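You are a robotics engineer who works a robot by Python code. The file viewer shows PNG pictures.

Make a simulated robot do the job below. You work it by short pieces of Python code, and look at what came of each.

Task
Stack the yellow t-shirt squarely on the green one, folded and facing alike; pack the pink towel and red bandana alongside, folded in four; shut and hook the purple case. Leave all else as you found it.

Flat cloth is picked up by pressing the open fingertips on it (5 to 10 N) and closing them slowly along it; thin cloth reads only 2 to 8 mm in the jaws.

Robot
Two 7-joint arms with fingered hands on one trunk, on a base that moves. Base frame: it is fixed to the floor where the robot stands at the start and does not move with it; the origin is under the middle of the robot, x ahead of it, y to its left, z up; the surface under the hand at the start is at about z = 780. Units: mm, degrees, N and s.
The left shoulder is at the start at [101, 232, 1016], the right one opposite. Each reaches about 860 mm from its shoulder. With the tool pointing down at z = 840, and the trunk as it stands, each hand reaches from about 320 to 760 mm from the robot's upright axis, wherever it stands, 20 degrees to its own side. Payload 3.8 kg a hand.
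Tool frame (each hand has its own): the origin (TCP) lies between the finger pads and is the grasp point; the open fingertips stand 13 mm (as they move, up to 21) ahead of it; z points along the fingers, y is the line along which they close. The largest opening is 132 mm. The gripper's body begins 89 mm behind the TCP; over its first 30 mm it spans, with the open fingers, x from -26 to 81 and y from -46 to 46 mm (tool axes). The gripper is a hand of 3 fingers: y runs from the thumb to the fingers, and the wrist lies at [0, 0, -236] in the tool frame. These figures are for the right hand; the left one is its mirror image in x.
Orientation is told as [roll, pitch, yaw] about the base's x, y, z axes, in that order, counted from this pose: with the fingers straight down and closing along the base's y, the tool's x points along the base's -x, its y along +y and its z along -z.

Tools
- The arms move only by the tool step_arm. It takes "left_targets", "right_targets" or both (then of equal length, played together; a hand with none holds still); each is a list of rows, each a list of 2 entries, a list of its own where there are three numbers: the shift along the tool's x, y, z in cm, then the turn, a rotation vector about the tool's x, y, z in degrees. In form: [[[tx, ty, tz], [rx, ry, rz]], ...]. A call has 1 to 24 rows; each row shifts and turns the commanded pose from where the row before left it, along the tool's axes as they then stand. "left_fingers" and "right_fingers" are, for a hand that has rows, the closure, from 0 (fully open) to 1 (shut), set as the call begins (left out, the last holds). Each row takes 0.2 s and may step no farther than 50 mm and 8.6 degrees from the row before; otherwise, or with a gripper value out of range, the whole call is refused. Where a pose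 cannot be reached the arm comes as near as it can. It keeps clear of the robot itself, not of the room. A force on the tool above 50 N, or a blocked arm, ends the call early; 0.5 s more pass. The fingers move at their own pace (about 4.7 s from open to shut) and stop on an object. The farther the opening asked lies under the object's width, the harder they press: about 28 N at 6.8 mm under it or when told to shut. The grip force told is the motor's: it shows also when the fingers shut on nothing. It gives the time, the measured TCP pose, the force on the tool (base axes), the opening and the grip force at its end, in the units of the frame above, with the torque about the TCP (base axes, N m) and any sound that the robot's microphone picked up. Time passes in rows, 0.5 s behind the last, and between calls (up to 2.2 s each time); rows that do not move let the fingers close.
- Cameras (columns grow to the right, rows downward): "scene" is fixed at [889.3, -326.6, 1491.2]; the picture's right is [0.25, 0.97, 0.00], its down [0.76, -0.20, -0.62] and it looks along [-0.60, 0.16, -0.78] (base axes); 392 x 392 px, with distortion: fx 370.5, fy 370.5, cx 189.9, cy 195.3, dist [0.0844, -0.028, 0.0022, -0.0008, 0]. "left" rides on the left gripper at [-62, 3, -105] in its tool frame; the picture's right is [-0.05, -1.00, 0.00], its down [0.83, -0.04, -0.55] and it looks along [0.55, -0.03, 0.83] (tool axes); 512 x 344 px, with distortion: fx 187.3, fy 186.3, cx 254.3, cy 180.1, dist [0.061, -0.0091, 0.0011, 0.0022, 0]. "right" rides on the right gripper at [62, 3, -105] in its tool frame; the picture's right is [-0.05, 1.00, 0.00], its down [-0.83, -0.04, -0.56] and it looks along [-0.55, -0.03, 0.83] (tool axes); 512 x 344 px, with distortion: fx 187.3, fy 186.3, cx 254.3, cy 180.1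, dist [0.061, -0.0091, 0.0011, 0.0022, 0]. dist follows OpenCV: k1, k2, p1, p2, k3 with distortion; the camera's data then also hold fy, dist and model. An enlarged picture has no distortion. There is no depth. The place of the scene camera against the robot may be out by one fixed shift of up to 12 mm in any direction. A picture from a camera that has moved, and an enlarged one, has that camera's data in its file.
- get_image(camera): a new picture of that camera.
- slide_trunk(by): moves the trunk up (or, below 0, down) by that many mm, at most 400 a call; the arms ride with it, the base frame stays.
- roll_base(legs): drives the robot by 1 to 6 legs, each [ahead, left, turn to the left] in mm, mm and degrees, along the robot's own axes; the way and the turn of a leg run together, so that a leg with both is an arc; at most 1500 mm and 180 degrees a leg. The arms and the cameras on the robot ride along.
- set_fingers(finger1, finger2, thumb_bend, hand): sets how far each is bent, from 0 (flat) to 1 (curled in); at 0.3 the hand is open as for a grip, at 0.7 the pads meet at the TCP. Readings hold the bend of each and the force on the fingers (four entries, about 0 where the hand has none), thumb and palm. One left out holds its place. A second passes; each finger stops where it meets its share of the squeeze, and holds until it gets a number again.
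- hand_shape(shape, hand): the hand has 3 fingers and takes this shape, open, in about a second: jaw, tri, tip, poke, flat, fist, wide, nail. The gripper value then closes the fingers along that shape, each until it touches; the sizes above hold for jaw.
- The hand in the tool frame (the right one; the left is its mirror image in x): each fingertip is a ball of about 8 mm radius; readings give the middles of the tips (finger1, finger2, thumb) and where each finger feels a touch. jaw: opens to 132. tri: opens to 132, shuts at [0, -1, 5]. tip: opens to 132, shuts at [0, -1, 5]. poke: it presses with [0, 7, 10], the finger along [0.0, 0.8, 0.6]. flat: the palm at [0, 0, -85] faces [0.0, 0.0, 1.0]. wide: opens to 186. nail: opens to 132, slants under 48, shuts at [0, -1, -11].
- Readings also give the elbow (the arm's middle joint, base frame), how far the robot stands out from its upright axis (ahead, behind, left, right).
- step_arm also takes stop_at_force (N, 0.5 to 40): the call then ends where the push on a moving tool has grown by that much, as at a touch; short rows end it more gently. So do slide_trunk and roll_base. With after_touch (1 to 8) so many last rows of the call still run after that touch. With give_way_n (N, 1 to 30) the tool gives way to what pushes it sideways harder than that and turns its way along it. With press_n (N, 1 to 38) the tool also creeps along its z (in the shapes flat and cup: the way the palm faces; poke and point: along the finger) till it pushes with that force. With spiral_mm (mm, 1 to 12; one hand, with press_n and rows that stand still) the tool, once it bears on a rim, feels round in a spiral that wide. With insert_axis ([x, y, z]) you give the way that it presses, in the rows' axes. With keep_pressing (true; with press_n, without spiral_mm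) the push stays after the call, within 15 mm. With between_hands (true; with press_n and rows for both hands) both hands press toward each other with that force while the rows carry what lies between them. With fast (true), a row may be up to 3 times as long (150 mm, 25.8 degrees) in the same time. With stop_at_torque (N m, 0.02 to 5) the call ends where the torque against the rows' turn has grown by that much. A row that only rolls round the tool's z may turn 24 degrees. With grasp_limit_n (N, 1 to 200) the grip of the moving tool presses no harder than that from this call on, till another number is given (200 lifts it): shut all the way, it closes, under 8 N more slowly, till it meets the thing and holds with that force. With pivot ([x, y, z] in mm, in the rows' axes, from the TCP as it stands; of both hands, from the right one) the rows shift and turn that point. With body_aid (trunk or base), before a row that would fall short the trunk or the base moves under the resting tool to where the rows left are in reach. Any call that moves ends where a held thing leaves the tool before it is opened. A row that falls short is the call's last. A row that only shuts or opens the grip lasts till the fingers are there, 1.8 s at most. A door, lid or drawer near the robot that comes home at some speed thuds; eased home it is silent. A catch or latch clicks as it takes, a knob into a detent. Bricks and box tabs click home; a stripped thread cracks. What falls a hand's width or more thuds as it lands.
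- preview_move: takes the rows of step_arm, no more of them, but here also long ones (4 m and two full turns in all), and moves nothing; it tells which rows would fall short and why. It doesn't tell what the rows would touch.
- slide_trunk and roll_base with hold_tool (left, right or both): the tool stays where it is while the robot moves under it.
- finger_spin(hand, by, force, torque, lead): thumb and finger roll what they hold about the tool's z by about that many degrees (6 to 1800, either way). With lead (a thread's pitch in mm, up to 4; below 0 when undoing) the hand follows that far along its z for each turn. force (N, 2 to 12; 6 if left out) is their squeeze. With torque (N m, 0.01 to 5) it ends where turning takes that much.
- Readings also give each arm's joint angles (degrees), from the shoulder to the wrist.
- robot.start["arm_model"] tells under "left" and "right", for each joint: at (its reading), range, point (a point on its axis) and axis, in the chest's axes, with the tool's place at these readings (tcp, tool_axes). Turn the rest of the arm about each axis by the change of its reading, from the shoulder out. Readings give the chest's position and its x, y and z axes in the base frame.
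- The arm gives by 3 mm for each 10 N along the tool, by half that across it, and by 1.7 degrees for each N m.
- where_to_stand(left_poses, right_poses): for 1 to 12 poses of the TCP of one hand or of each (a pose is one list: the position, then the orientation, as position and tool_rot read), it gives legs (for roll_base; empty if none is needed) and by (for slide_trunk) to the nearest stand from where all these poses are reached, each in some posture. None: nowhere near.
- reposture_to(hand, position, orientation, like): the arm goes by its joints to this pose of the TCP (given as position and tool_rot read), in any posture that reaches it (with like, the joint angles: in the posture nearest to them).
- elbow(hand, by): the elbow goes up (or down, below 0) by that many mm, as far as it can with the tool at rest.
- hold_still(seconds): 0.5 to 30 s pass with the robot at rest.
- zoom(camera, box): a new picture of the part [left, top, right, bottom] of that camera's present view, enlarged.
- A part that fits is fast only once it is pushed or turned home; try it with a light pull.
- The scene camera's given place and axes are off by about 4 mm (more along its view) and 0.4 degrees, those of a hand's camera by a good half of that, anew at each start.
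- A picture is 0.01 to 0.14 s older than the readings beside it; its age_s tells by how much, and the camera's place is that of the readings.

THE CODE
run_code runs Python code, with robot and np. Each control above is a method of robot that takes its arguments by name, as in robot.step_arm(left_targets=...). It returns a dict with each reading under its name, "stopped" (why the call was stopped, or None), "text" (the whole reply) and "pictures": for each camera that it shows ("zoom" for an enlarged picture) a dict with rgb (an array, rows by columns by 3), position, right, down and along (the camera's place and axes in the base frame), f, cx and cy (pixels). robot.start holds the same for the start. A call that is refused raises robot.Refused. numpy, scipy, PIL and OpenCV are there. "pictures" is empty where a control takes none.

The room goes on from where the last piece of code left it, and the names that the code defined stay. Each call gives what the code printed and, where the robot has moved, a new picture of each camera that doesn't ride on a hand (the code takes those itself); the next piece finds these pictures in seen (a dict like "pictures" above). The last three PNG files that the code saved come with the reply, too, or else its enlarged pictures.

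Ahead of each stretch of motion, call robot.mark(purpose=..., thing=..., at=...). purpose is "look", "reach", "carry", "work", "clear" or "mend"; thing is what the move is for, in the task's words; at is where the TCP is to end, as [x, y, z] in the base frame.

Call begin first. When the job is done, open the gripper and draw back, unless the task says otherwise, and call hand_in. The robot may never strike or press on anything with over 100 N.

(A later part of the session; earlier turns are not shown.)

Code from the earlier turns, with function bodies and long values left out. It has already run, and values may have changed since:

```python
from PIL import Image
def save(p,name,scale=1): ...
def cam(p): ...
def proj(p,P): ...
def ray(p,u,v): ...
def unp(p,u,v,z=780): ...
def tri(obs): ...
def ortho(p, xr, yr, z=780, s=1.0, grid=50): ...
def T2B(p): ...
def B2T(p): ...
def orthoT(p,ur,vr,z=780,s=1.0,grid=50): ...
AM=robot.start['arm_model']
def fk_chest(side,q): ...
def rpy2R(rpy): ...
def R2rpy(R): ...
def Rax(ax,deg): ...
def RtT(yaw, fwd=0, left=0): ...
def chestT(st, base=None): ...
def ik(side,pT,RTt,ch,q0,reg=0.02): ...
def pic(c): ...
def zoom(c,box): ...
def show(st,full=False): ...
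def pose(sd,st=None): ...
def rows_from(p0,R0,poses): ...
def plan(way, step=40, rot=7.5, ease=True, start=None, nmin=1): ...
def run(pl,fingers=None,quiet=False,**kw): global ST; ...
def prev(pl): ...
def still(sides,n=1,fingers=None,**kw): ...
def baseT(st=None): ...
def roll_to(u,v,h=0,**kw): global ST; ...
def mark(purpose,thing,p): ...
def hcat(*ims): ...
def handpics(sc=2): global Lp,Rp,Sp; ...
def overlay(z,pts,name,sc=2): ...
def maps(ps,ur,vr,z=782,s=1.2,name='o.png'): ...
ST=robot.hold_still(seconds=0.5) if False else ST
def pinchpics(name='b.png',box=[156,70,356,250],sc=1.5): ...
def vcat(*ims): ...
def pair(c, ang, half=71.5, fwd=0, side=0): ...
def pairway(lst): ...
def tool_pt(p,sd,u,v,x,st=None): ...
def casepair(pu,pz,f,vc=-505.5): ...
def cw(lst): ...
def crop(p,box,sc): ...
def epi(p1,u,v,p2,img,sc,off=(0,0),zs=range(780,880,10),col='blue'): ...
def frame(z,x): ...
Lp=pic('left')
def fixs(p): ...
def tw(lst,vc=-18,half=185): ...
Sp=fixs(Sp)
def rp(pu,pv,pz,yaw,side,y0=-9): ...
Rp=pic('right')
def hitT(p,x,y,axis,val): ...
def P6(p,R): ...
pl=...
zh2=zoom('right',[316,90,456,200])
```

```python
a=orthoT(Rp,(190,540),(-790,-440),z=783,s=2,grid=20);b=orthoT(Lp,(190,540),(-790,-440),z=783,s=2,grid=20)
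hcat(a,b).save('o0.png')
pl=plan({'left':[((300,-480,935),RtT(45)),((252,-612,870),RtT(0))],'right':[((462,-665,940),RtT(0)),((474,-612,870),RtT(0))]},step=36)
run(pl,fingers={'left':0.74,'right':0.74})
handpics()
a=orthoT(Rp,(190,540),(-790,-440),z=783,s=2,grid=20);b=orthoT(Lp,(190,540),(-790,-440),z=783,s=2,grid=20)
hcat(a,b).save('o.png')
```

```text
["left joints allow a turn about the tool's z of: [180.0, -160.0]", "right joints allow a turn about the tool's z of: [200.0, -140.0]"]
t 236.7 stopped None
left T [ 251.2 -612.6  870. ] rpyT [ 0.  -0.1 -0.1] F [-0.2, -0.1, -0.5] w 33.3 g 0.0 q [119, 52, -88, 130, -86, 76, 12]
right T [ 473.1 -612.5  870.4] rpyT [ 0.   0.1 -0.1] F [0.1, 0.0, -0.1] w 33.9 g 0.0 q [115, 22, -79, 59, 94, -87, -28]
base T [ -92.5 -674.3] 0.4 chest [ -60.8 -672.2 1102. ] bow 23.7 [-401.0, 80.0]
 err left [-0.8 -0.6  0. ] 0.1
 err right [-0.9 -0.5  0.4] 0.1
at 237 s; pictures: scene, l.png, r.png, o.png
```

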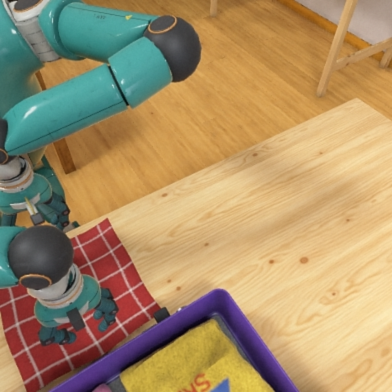

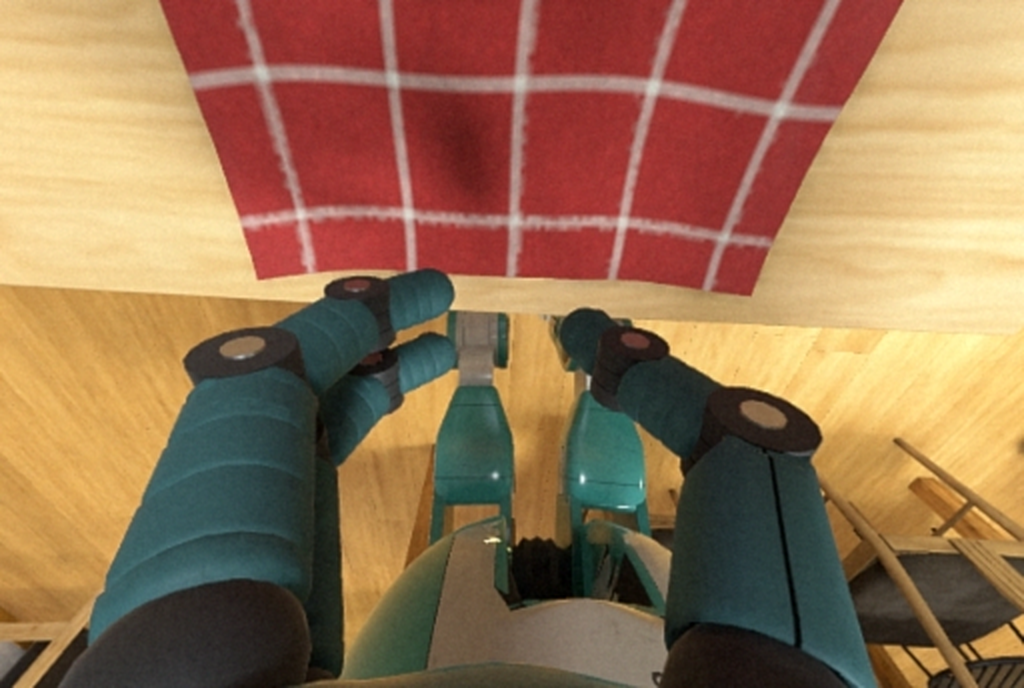

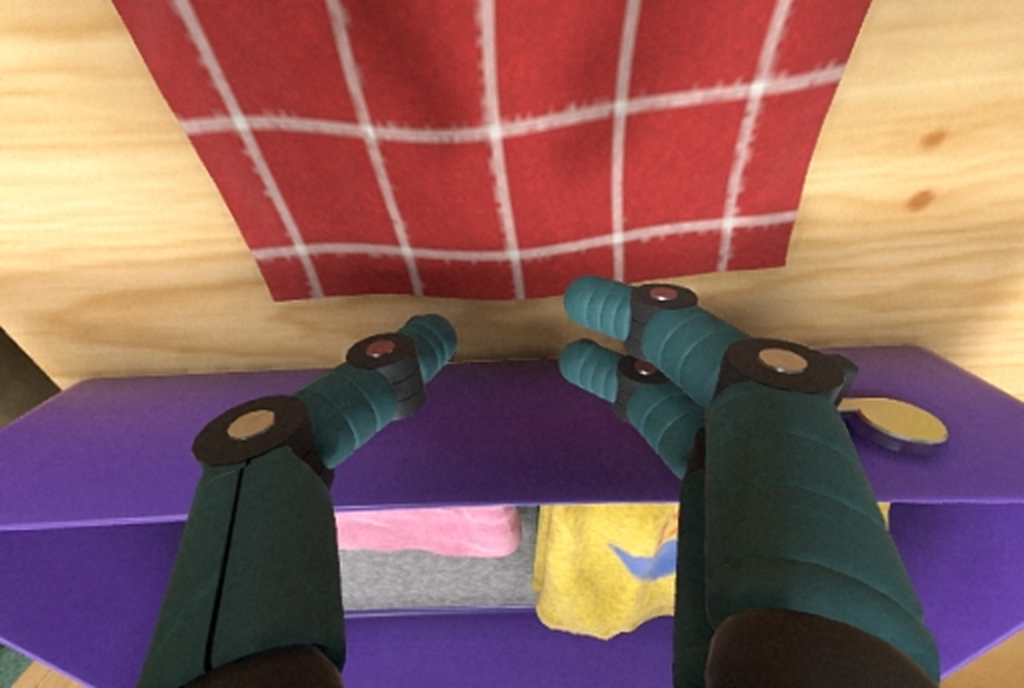

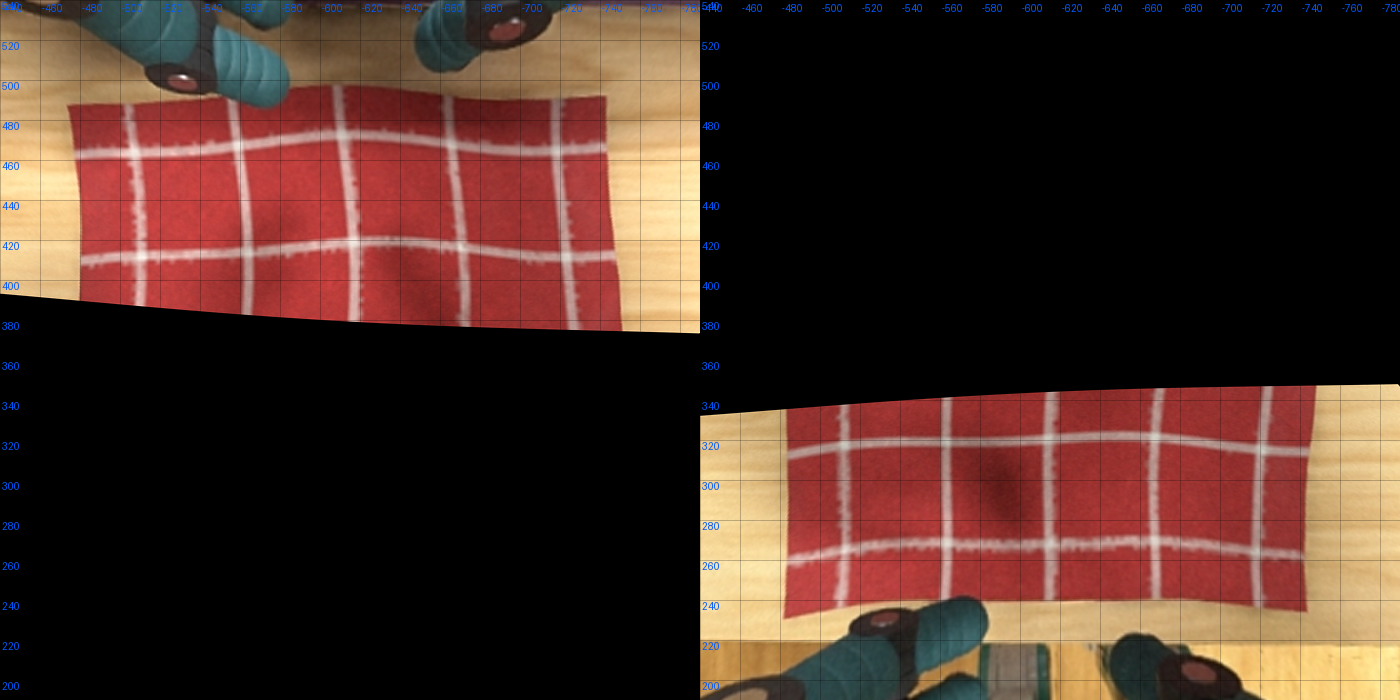

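```python
mark('reach','red bandana',(472,-610,797))
run(plan({'left':[((265,-613.5,804),RtT(0))],'right':[((472,-610.5,804),RtT(0))]},step=25),quiet=True)
mark('work','red bandana',(472,-610,797))
still(['left','right'],n=6,press_n=7)
pinchpics('b.png')
```

```text
["left joints allow a turn about the tool's z of: [180.0, -160.0]", "right joints allow a turn about the tool's z of: [200.0, -140.0]"]
["left joints allow a turn about the tool's z of: [180.0, -160.0]", "right joints allow a turn about the tool's z of: [200.0, -140.0]"]
t 239.5 stopped None
left T [ 264.8 -613.1  795.6] rpyT [ 0.2 -0.3 -0. ] F [-0.3, 1.3, 7.7] w 35.0 g 0.1 q [111, 48, -94, 125, -97, 72, 11]
right T [ 472.3 -609.3  798.3] rpyT [ 0.  -0.4  0.2] F [-0.1, -0.1, 7.9] w 33.9 g 0.0 q [110, 19, -83, 57, 91, -80, -29]
base T [ -92.4 -674.4] 0.4 chest [ -61.7 -672.3 1102.5] bow 23.6 [-401.0, 80.0]
 err left [-0.2 -0.6 -8.3] 0.3
 err right [ 0.   0.4 -5.1] 0.4
at 240 s; pictures: scene, b.png
```

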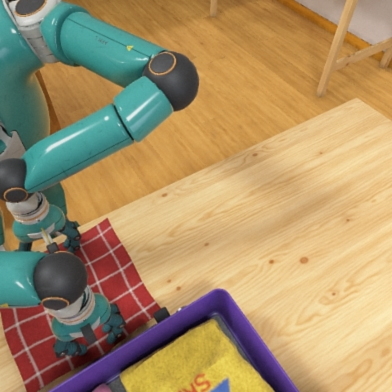

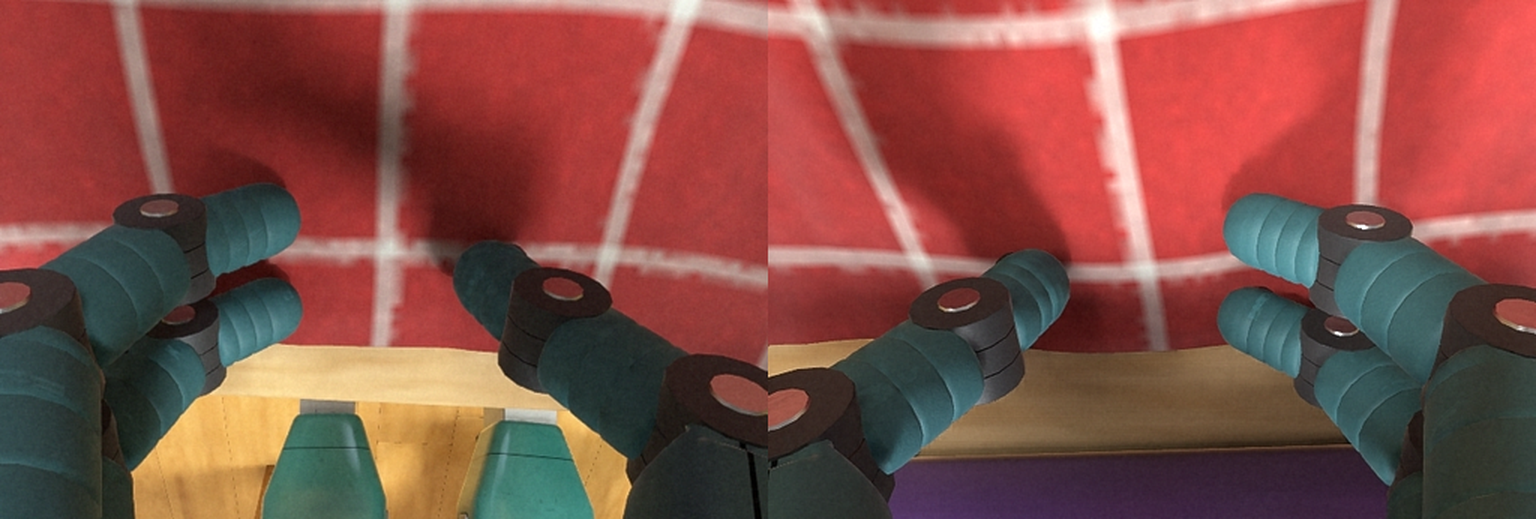

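```python
still(['left','right'],n=7,fingers={'left':1,'right':1},press_n=7)
pinchpics('b.png')
```

```text
["left joints allow a turn about the tool's z of: [180.0, -160.0]", "right joints allow a turn about the tool's z of: [200.0, -140.0]"]
t 243.3 stopped None
left T [ 266.7 -613.6  795.7] rpyT [ 0.  -0.4  0.1] F [2.7, 2.2, 6.6] w 0.0 g 28.0 q [111, 48, -94, 124, -97, 72, 11]
right T [ 471.7 -610.2  797.6] rpyT [-0.3 -0.4  0.2] F [-2.1, -1.3, 7.3] w 0.0 g 28.3 q [110, 19, -83, 57, 91, -80, -29]
base T [ -92.5 -674.3] 0.4 chest [ -61.5 -672.3 1102.5] bow 23.6 [-401.0, 80.0]
 err left [ 1.8 -0.5  0.1] 0.2
 err right [-0.6 -0.9 -0.7] 0.3
at 243 s; pictures: scene, b.png
```

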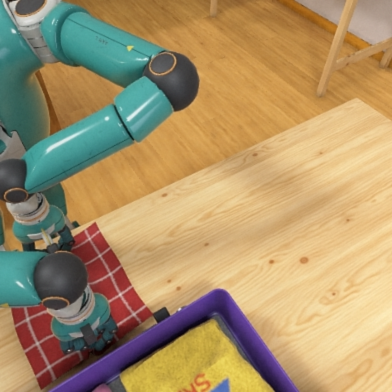

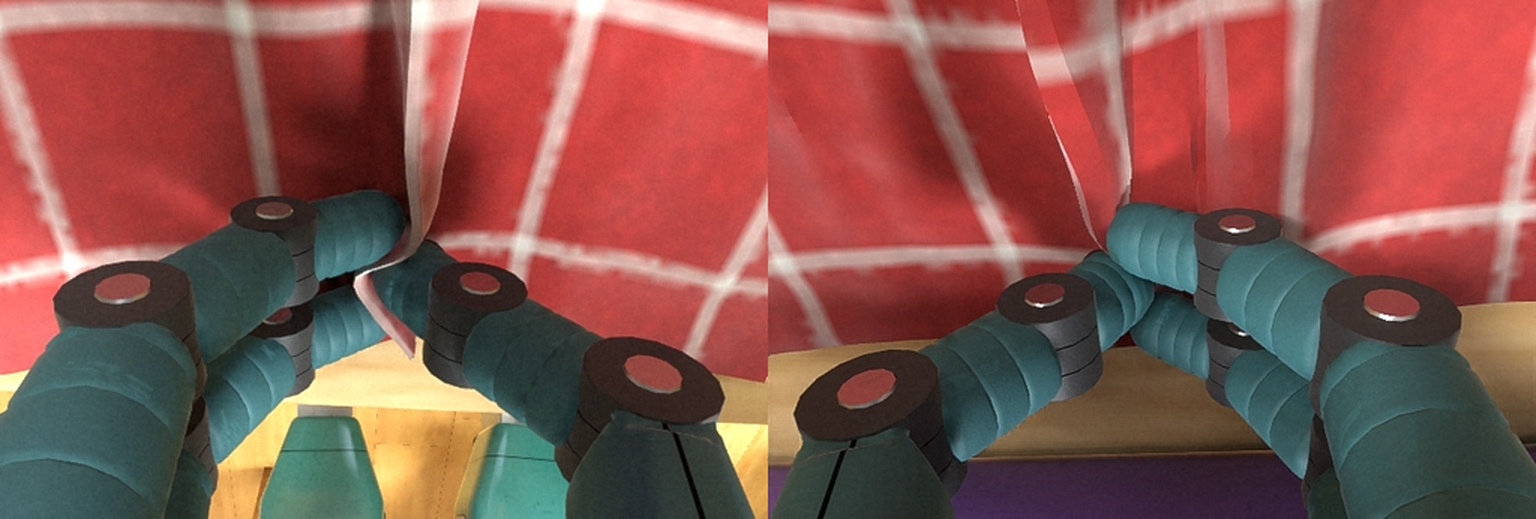

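```python
zr=zoom('right',[206,90,306,190]);zl=zoom('left',[206,90,306,190])
hcat(Image.fromarray(zl['rgb']),Image.fromarray(zr['rgb'])).save('b.png')
handpics()
print({k:v for k,v in ST.items() if 'finger' in k or 'touch' in k or 'tip' in k})
```

```text
{'left_finger forces': [0.0, 0.0, 0.1, 0.0, 0.0, 0.1], 'left_fingertips': [[-11.1, 3.0, 4.6], [12.2, 4.5, 3.8], [-0.1, -7.4, 3.3]], 'right_finger forces': [0.1, 0.0, 0.0, 0.1, 0.0, 0.1], 'right_fingertips': [[11.5, 0.4, 3.2], [-12.6, 2.7, 4.8], [-0.3, -7.1, 3.3]]}
at 243 s; pictures: b.png, l.png, r.png
```

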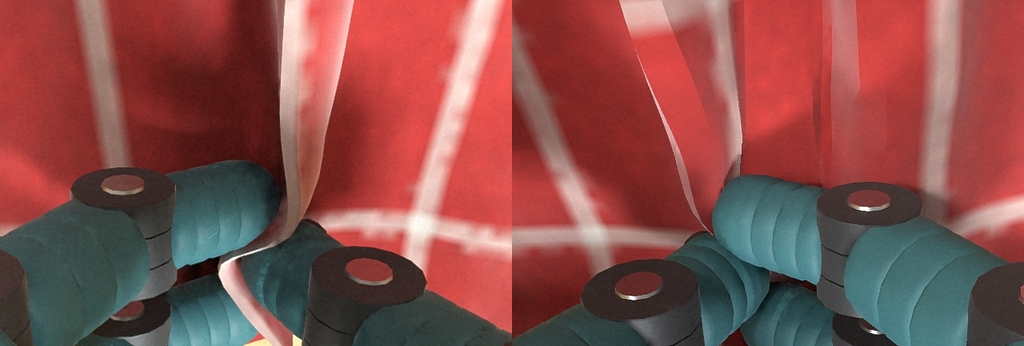

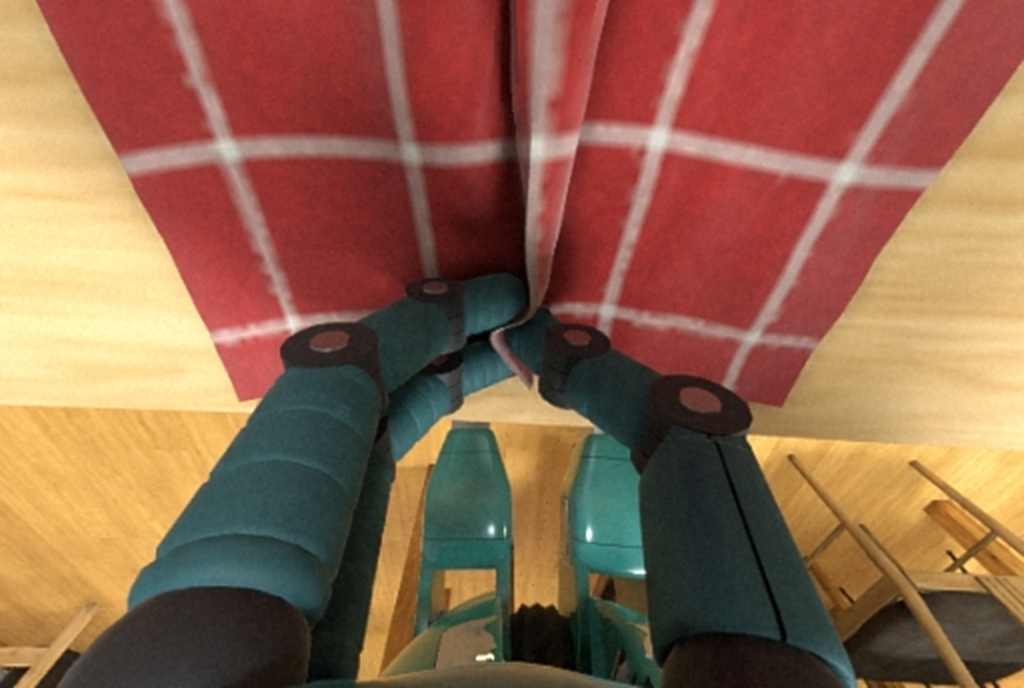

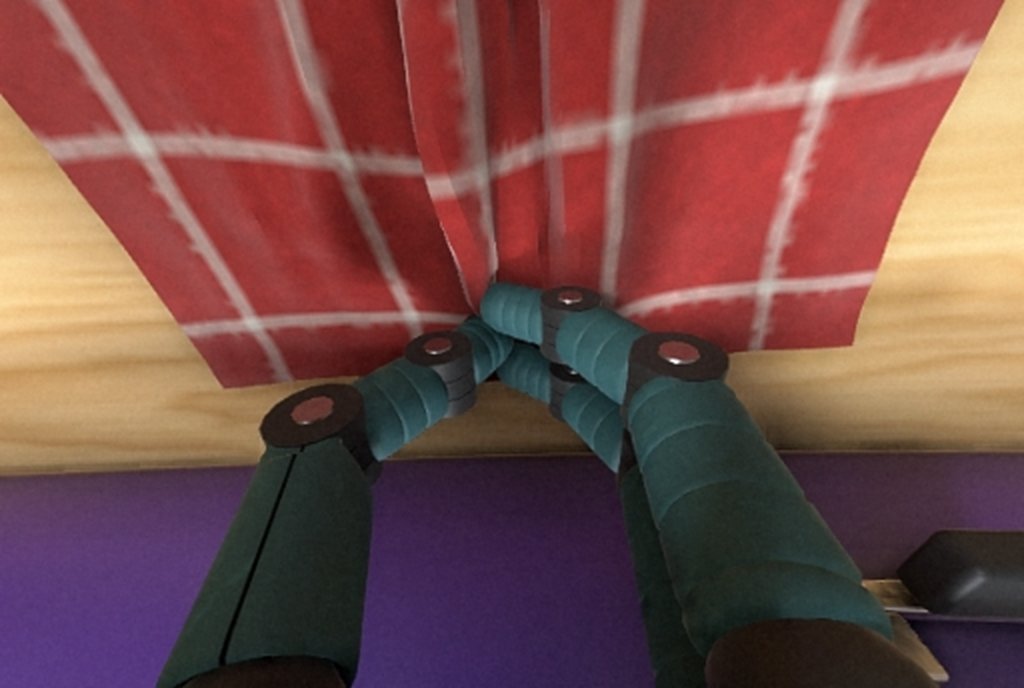

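```python
zh3=zoom('right',[412,250,512,344])
mark('work','red bandana',(470,-610,920))
run(plan({'left':[((268,-613.5,835),RtT(0))],'right':[((470,-610.5,837),RtT(0))]},step=14))
pinchpics('b.png')
```

```text
["left joints allow a turn about the tool's z of: [180.0, -160.0]", "right joints allow a turn about the tool's z of: [200.0, -140.0]"]
t 244.5 stopped None
left T [ 266.6 -613.2  832.2] rpyT [-0.2  0.5 -0. ] F [1.1, 0.1, -0.7] w 0.0 g 28.3 q [114, 50, -90, 126, -91, 74, 9]
right T [ 470.3 -610.5  833.9] rpyT [ 0.   0.1 -0.2] F [-1.4, -0.4, 0.0] w 0.0 g 27.4 q [112, 21, -81, 59, 93, -84, -28]
base T [ -92.5 -674.3] 0.4 chest [ -60.8 -672.3 1102.4] bow 23.6 [-401.0, 80.0]
 err left [-1.4  0.3 -2.8] 0.5
 err right [ 0.3  0.  -3.1] 0.2
at 245 s; pictures: scene, b.png
```

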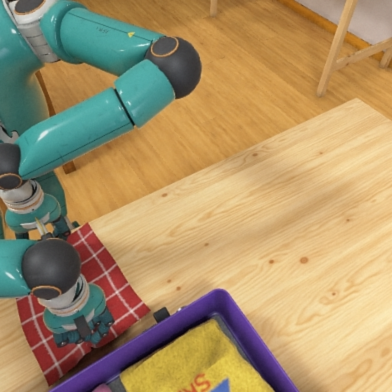

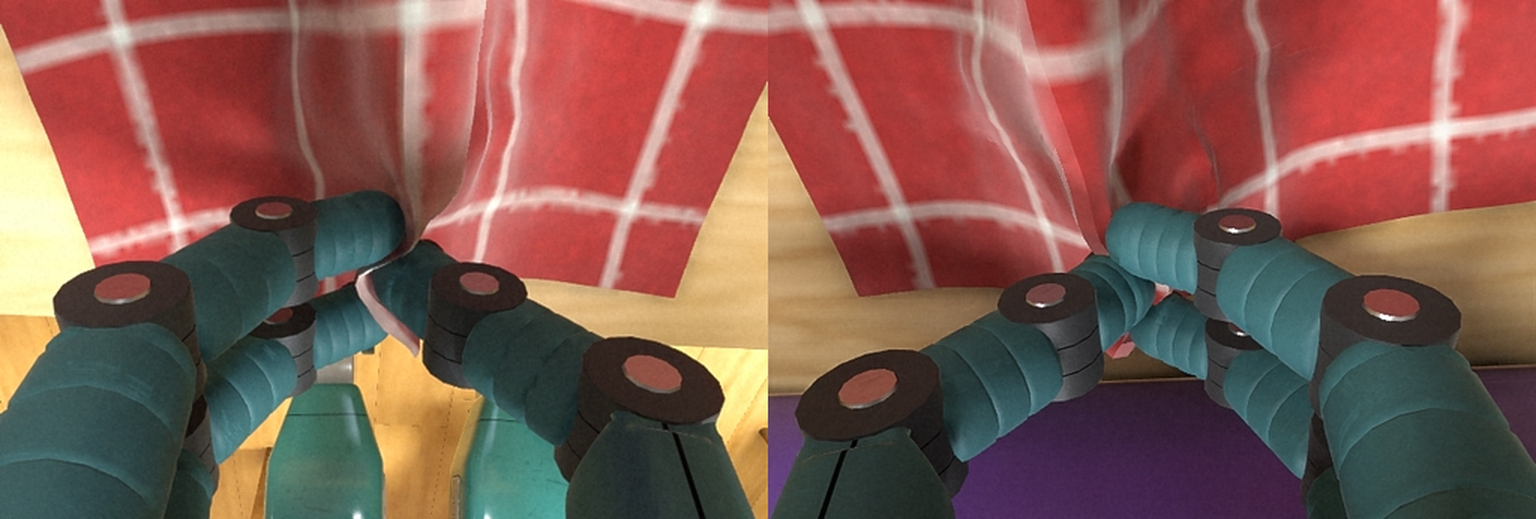

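```python
def pair2(lst,ul=267,ur=470):
    return {'left':[((ul,v-1.5,z-1),RtT(0,0,t)) for v,z,t in lst],'right':[((ur,v+1.5,z+1),RtT(0,0,t)) for v,z,t in lst]}
mark('work','red bandana',(470,-585,925))
run(plan(pair2([(-602,880,0),(-587,925,0)]),step=18))
handpics()
save(Sp,'s.png',2)
```

```text
["left joints allow a turn about the tool's z of: [180.0, -170.0]", "right joints allow a turn about the tool's z of: [200.0, -140.0]"]
t 246.4 stopped None
left T [ 267.2 -588.8  923.7] rpyT [-0.1 -0.3  0. ] F [1.2, 0.2, -0.7] w 0.0 g 27.6 q [122, 59, -83, 129, -77, 80, 4]
right T [ 470.8 -586.3  925.7] rpyT [ 0.1  0.2 -0. ] F [-1.5, -0.3, -0.2] w 0.0 g 28.4 q [121, 18, -78, 52, 98, -92, -30]
base T [ -92.4 -674.4] 0.4 chest [ -60.6 -672.4 1102.3] bow 23.6 [-401.0, 80.0]
 err left [ 0.2 -0.3 -0.3] 0.3
 err right [ 0.8 -0.8 -0.3] 0.2
at 246 s; pictures: scene, l.png, r.png, s.png
```

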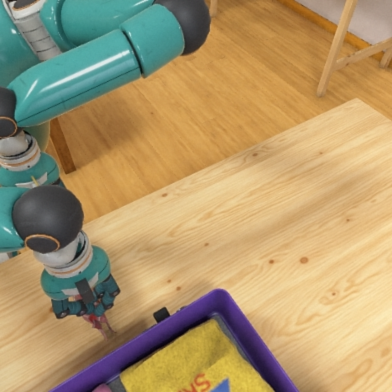

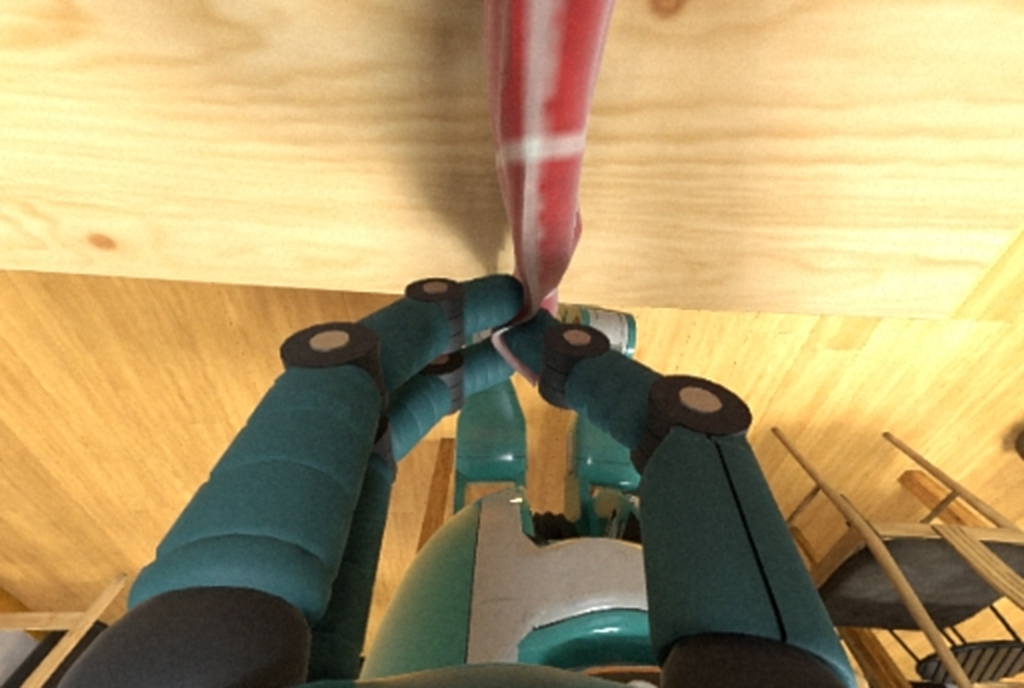

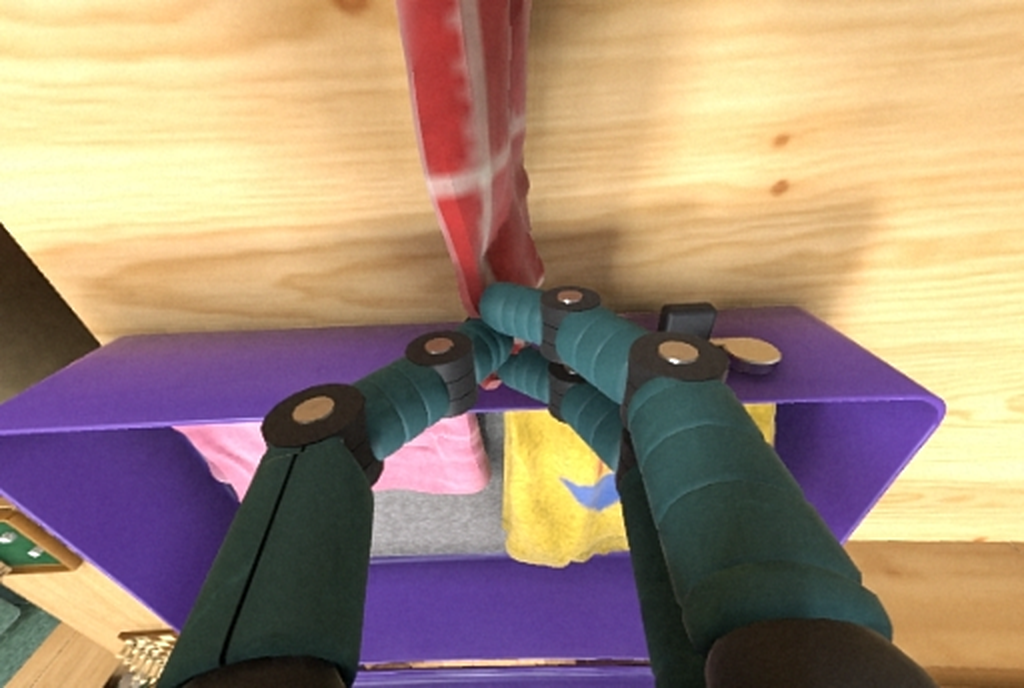

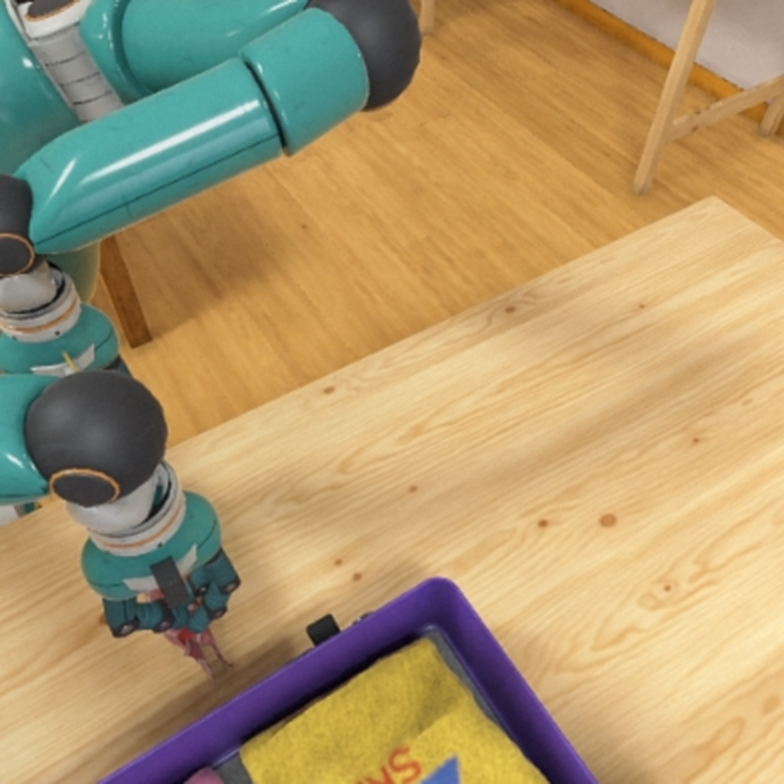

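```python
mark('work','red bandana',(470,-737,802))
pl=plan(pair2([(-603,906,2),(-632,893,6),(-667,872,11),(-701,841,16),(-725,814,20),(-738,802,22)],ul=267.5,ur=469.5),step=14)
prev(pl)
run(pl)
handpics()
a=orthoT(Rp,(190,540),(-830,-480),z=784,s=2,grid=20);b=orthoT(Lp,(190,540),(-830,-480),z=784,s=2,grid=20)
hcat(a,b).save('o.png')
```

```text
16 rows: every row is in reach
left fingertips at the last pose, as now bent (base frame): [[482.0, -621.0, 797.0], [459.0, -628.0, 798.0], [473.0, -634.0, 794.0]]
right fingertips at the last pose, as now bent (base frame): [[653.0, -570.0, 799.0], [675.0, -559.0, 799.0], [666.0, -572.0, 797.0]]
["left joints allow a turn about the tool's z of: [180.0, -210.0]", "right joints allow a turn about the tool's z of: [210.0, -130.0]"]
t 250.1 stopped None
left T [ 266.7 -738.4  800.2] rpyT [22.4  0.1 -0. ] F [0.8, 0.2, -1.0] w 0.0 g 27.7 q [121, 10, -96, 87, -80, 90, 10]
right T [ 469.9 -736.5  802.7] rpyT [22.2 -0.3  0.1] F [-0.1, 0.0, 0.4] w 0.0 g 27.9 q [94, 52, -72, 85, 97, -65, -40]
base T [ -92.4 -674.4] 0.4 chest [ -60.6 -672.4 1101.9] bow 23.7 [-401.0, 80.0]
 err left [-0.8  1.1 -0.8] 0.4
 err right [ 0.4  0.  -0.3] 0.4
at 250 s; pictures: scene, l.png, r.png, o.png
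```

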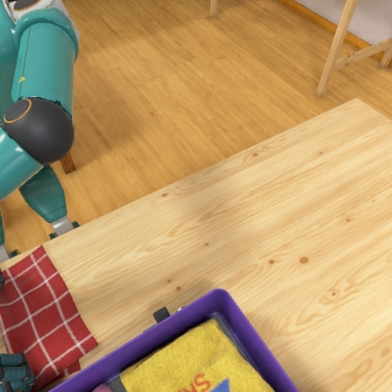

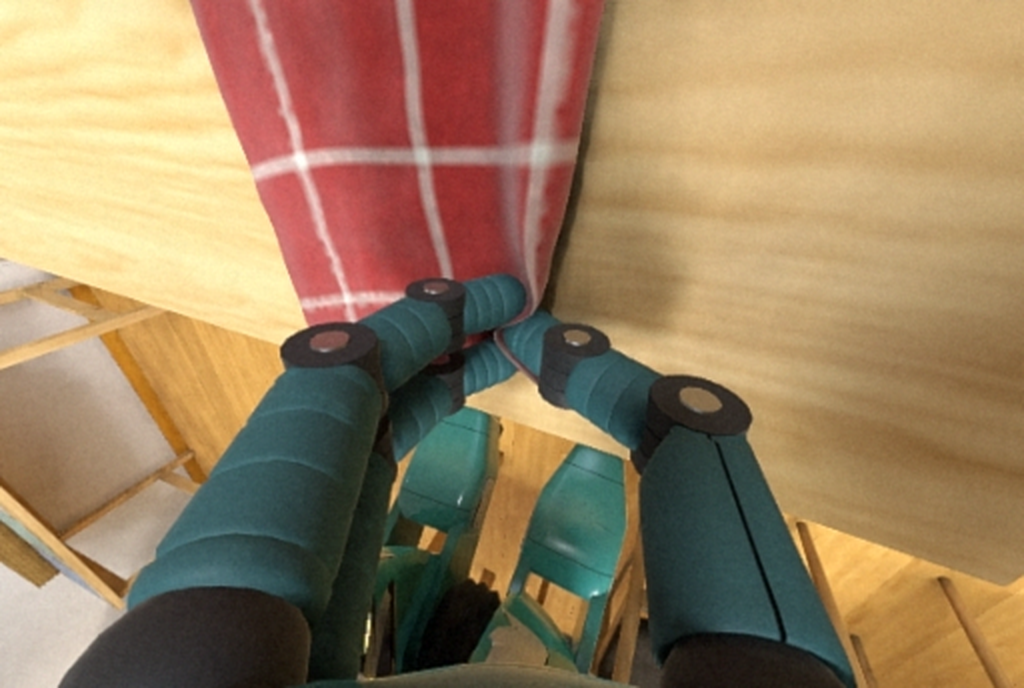

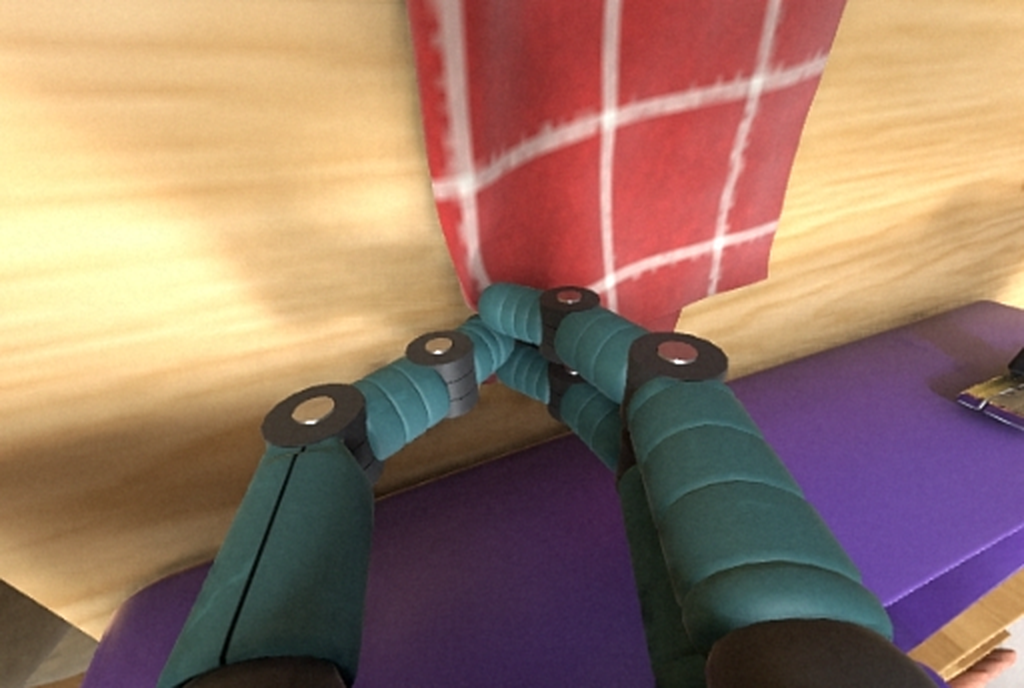

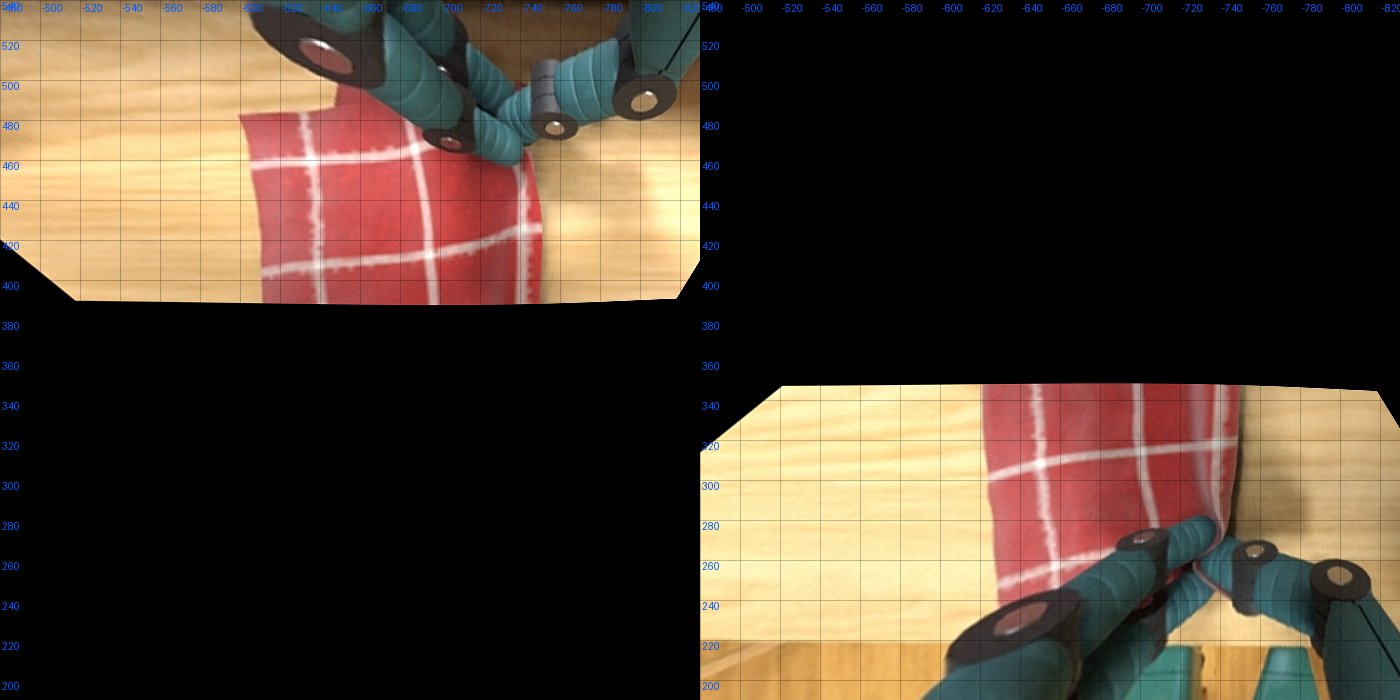

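```python
zs=zoom('scene',[0,235,130,392]);save(zs,'s.png',1.5)
a=orthoT(fixs(zs),(190,540),(-830,-480),z=784,s=2,grid=20);a.save('o.png')
zr=zoom('right',[200,90,400,224]);save(zr,'b.png',2)
```

```text
at 250 s; pictures: s.png, o.png, b.png
```

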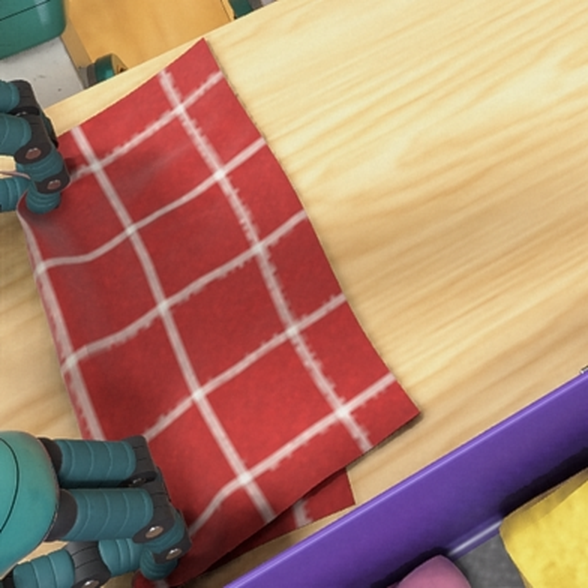

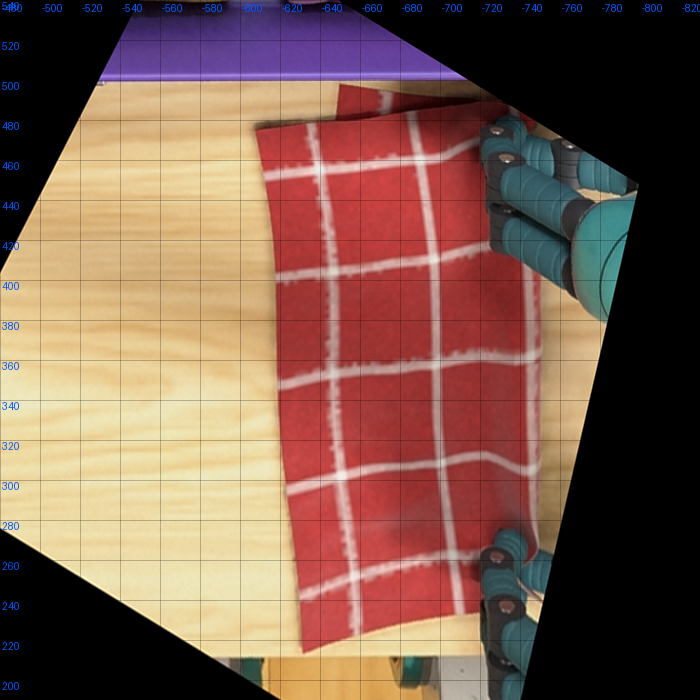

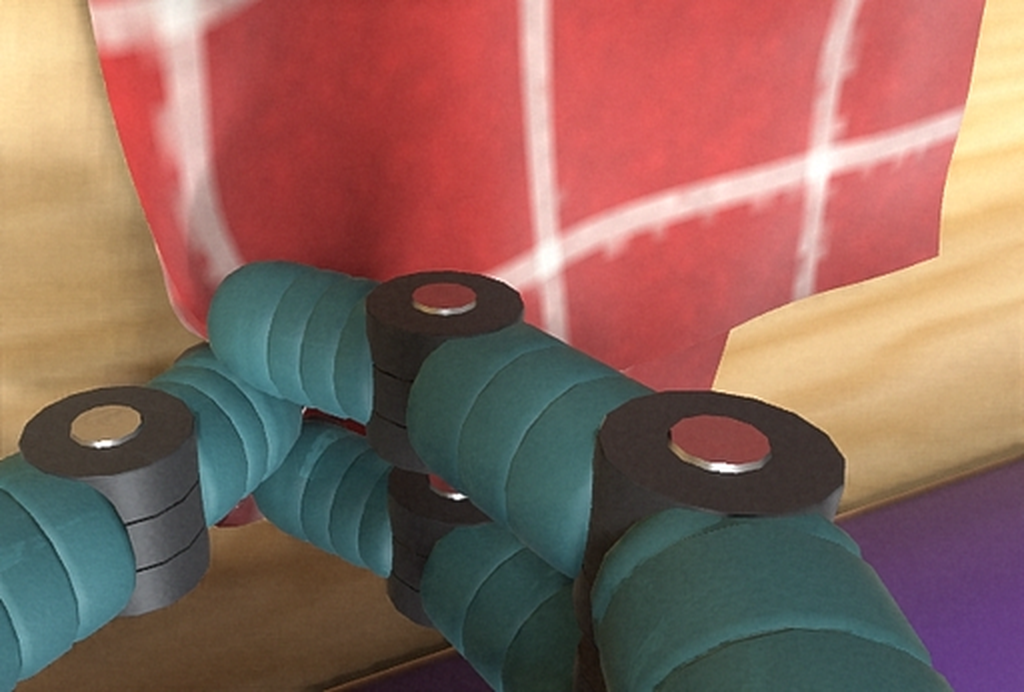

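```python
mark('mend','red bandana',(465,-608,850))
pL,RL=pose('left');pR,RR_=pose('right')
hold={'left':[(pL,RL),(pL,RL),(pL+[0,-2,4],RL)],'right':[(pR,RR_),(pR,RR_),(pR+[0,-2,4],RR_)]}
pl2=plan({'left':[((266,-745,835),RtT(0,0,18)),((252,-690,858),RtT(0,0,8)),((242,-630,850),RtT(0))],'right':[((469,-743,837),RtT(0,0,18)),((467,-680,860),RtT(0,0,8)),((465,-608,850),RtT(0))]},step=26,start={s:hold[s][-1] for s in hold})
run({s:hold[s]+pl2[s] for s in hold},fingers={'left':0.82,'right':0.82})
handpics()
a=orthoT(Rp,(190,540),(-830,-480),z=784,s=2,grid=20);b=orthoT(Lp,(190,540),(-830,-480),z=784,s=2,grid=20)
hcat(a,b).save('o.png')
```

```text
["left joints allow a turn about the tool's z of: [180.0, -150.0]", "right joints allow a turn about the tool's z of: [200.0, -140.0]"]
t 253.4 stopped None
left T [ 242.2 -630.4  849.8] rpyT [ 0.  -0.1 -0.3] F [-0.4, -0.5, -0.3] w 23.2 g 0.1 q [118, 48, -89, 129, -89, 75, 15]
right T [ 464.8 -607.6  850. ] rpyT [-0.2  0.3 -0. ] F [0.6, -0.2, 0.0] w 24.1 g 0.0 q [114, 21, -80, 60, 93, -86, -26]
base T [ -92.4 -674.4] 0.4 chest [ -60.7 -672.9 1101.8] bow 23.7 [-401.0, 80.0]
 err left [ 0.2 -0.4 -0.2] 0.3
 err right [-0.2  0.4  0. ] 0.4
at 253 s; pictures: scene, l.png, r.png, o.png
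```

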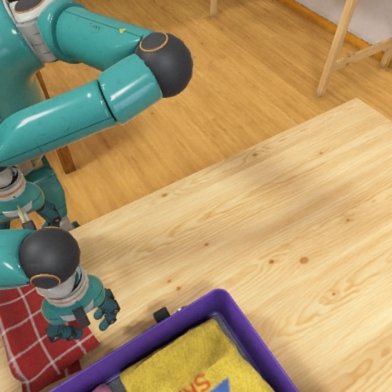

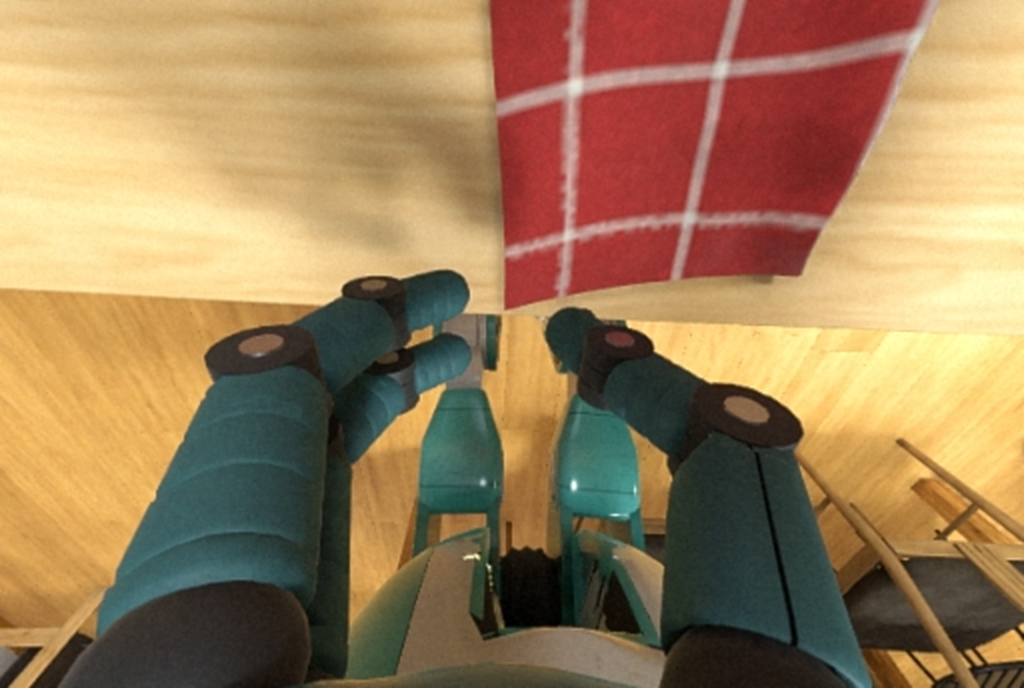

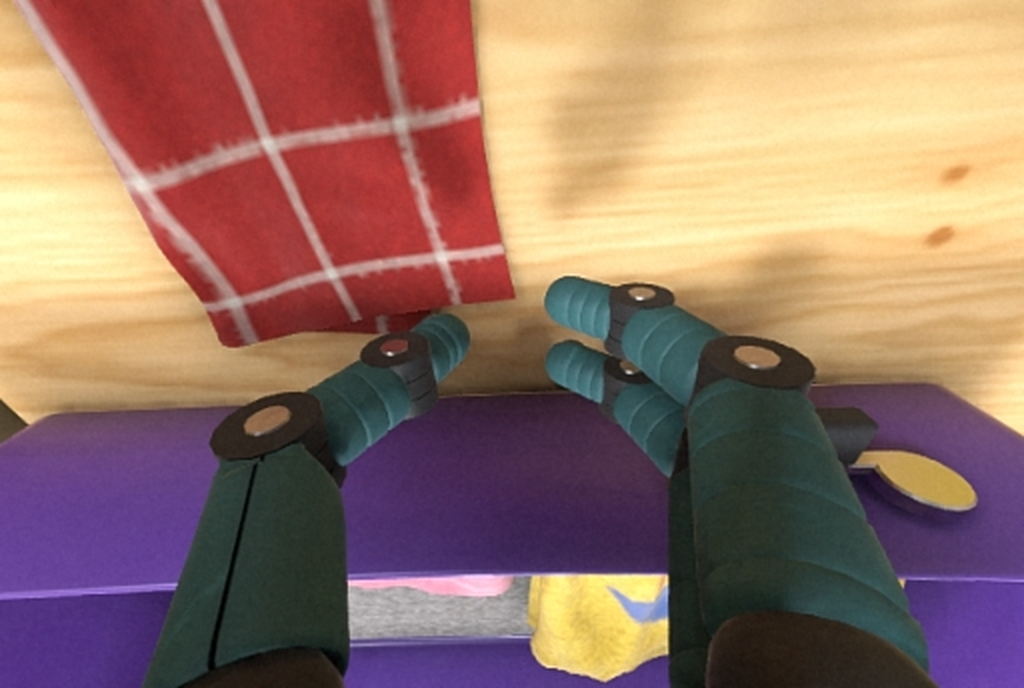

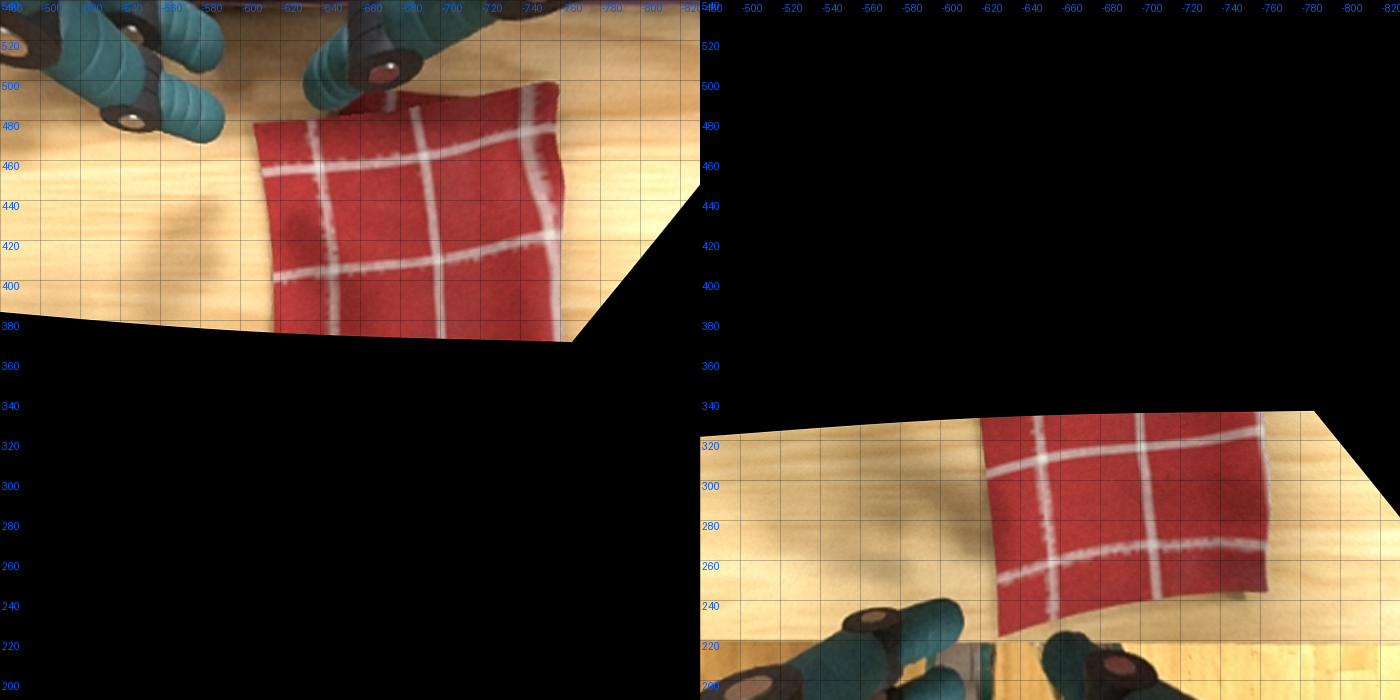

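```python
mark('mend','red bandana',(462,-613,797))
run(plan({'left':[((235,-626,802),RtT(0))],'right':[((462,-613,804),RtT(0))]},step=25),quiet=True)
still(['left','right'],n=6,press_n=6,quiet=True)
pinchpics('b0.png')
still(['left','right'],n=6,fingers={'left':1,'right':1},press_n=6)
pinchpics('b.png')
```

```text
["left joints allow a turn about the tool's z of: [190.0, -160.0]", "right joints allow a turn about the tool's z of: [200.0, -140.0]"]
["left joints allow a turn about the tool's z of: [190.0, -160.0]", "right joints allow a turn about the tool's z of: [200.0, -140.0]"]
["left joints allow a turn about the tool's z of: [190.0, -160.0]", "right joints allow a turn about the tool's z of: [200.0, -140.0]"]
t 258.8 stopped None
left T [ 235.  -626.6  797.2] rpyT [-0.5  0.   0.2] F [1.2, 0.4, 6.5] w 0.0 g 28.1 q [111, 45, -94, 128, -99, 72, 18]
right T [ 461.2 -611.8  799.1] rpyT [ 0.4 -0.1 -0. ] F [-2.2, -0.1, 5.4] w 0.0 g 27.8 q [109, 21, -82, 61, 90, -80, -26]
base T [ -92.4 -674.4] 0.4 chest [ -61.8 -672.3 1103.4] bow 23.5 [-401.0, 80.0]
 err left [ 0.5 -0.6  1.7] 0.1
 err right [-1.3  1.2  1.2] 0.3
at 259 s; pictures: scene, b0.png, b.png
```

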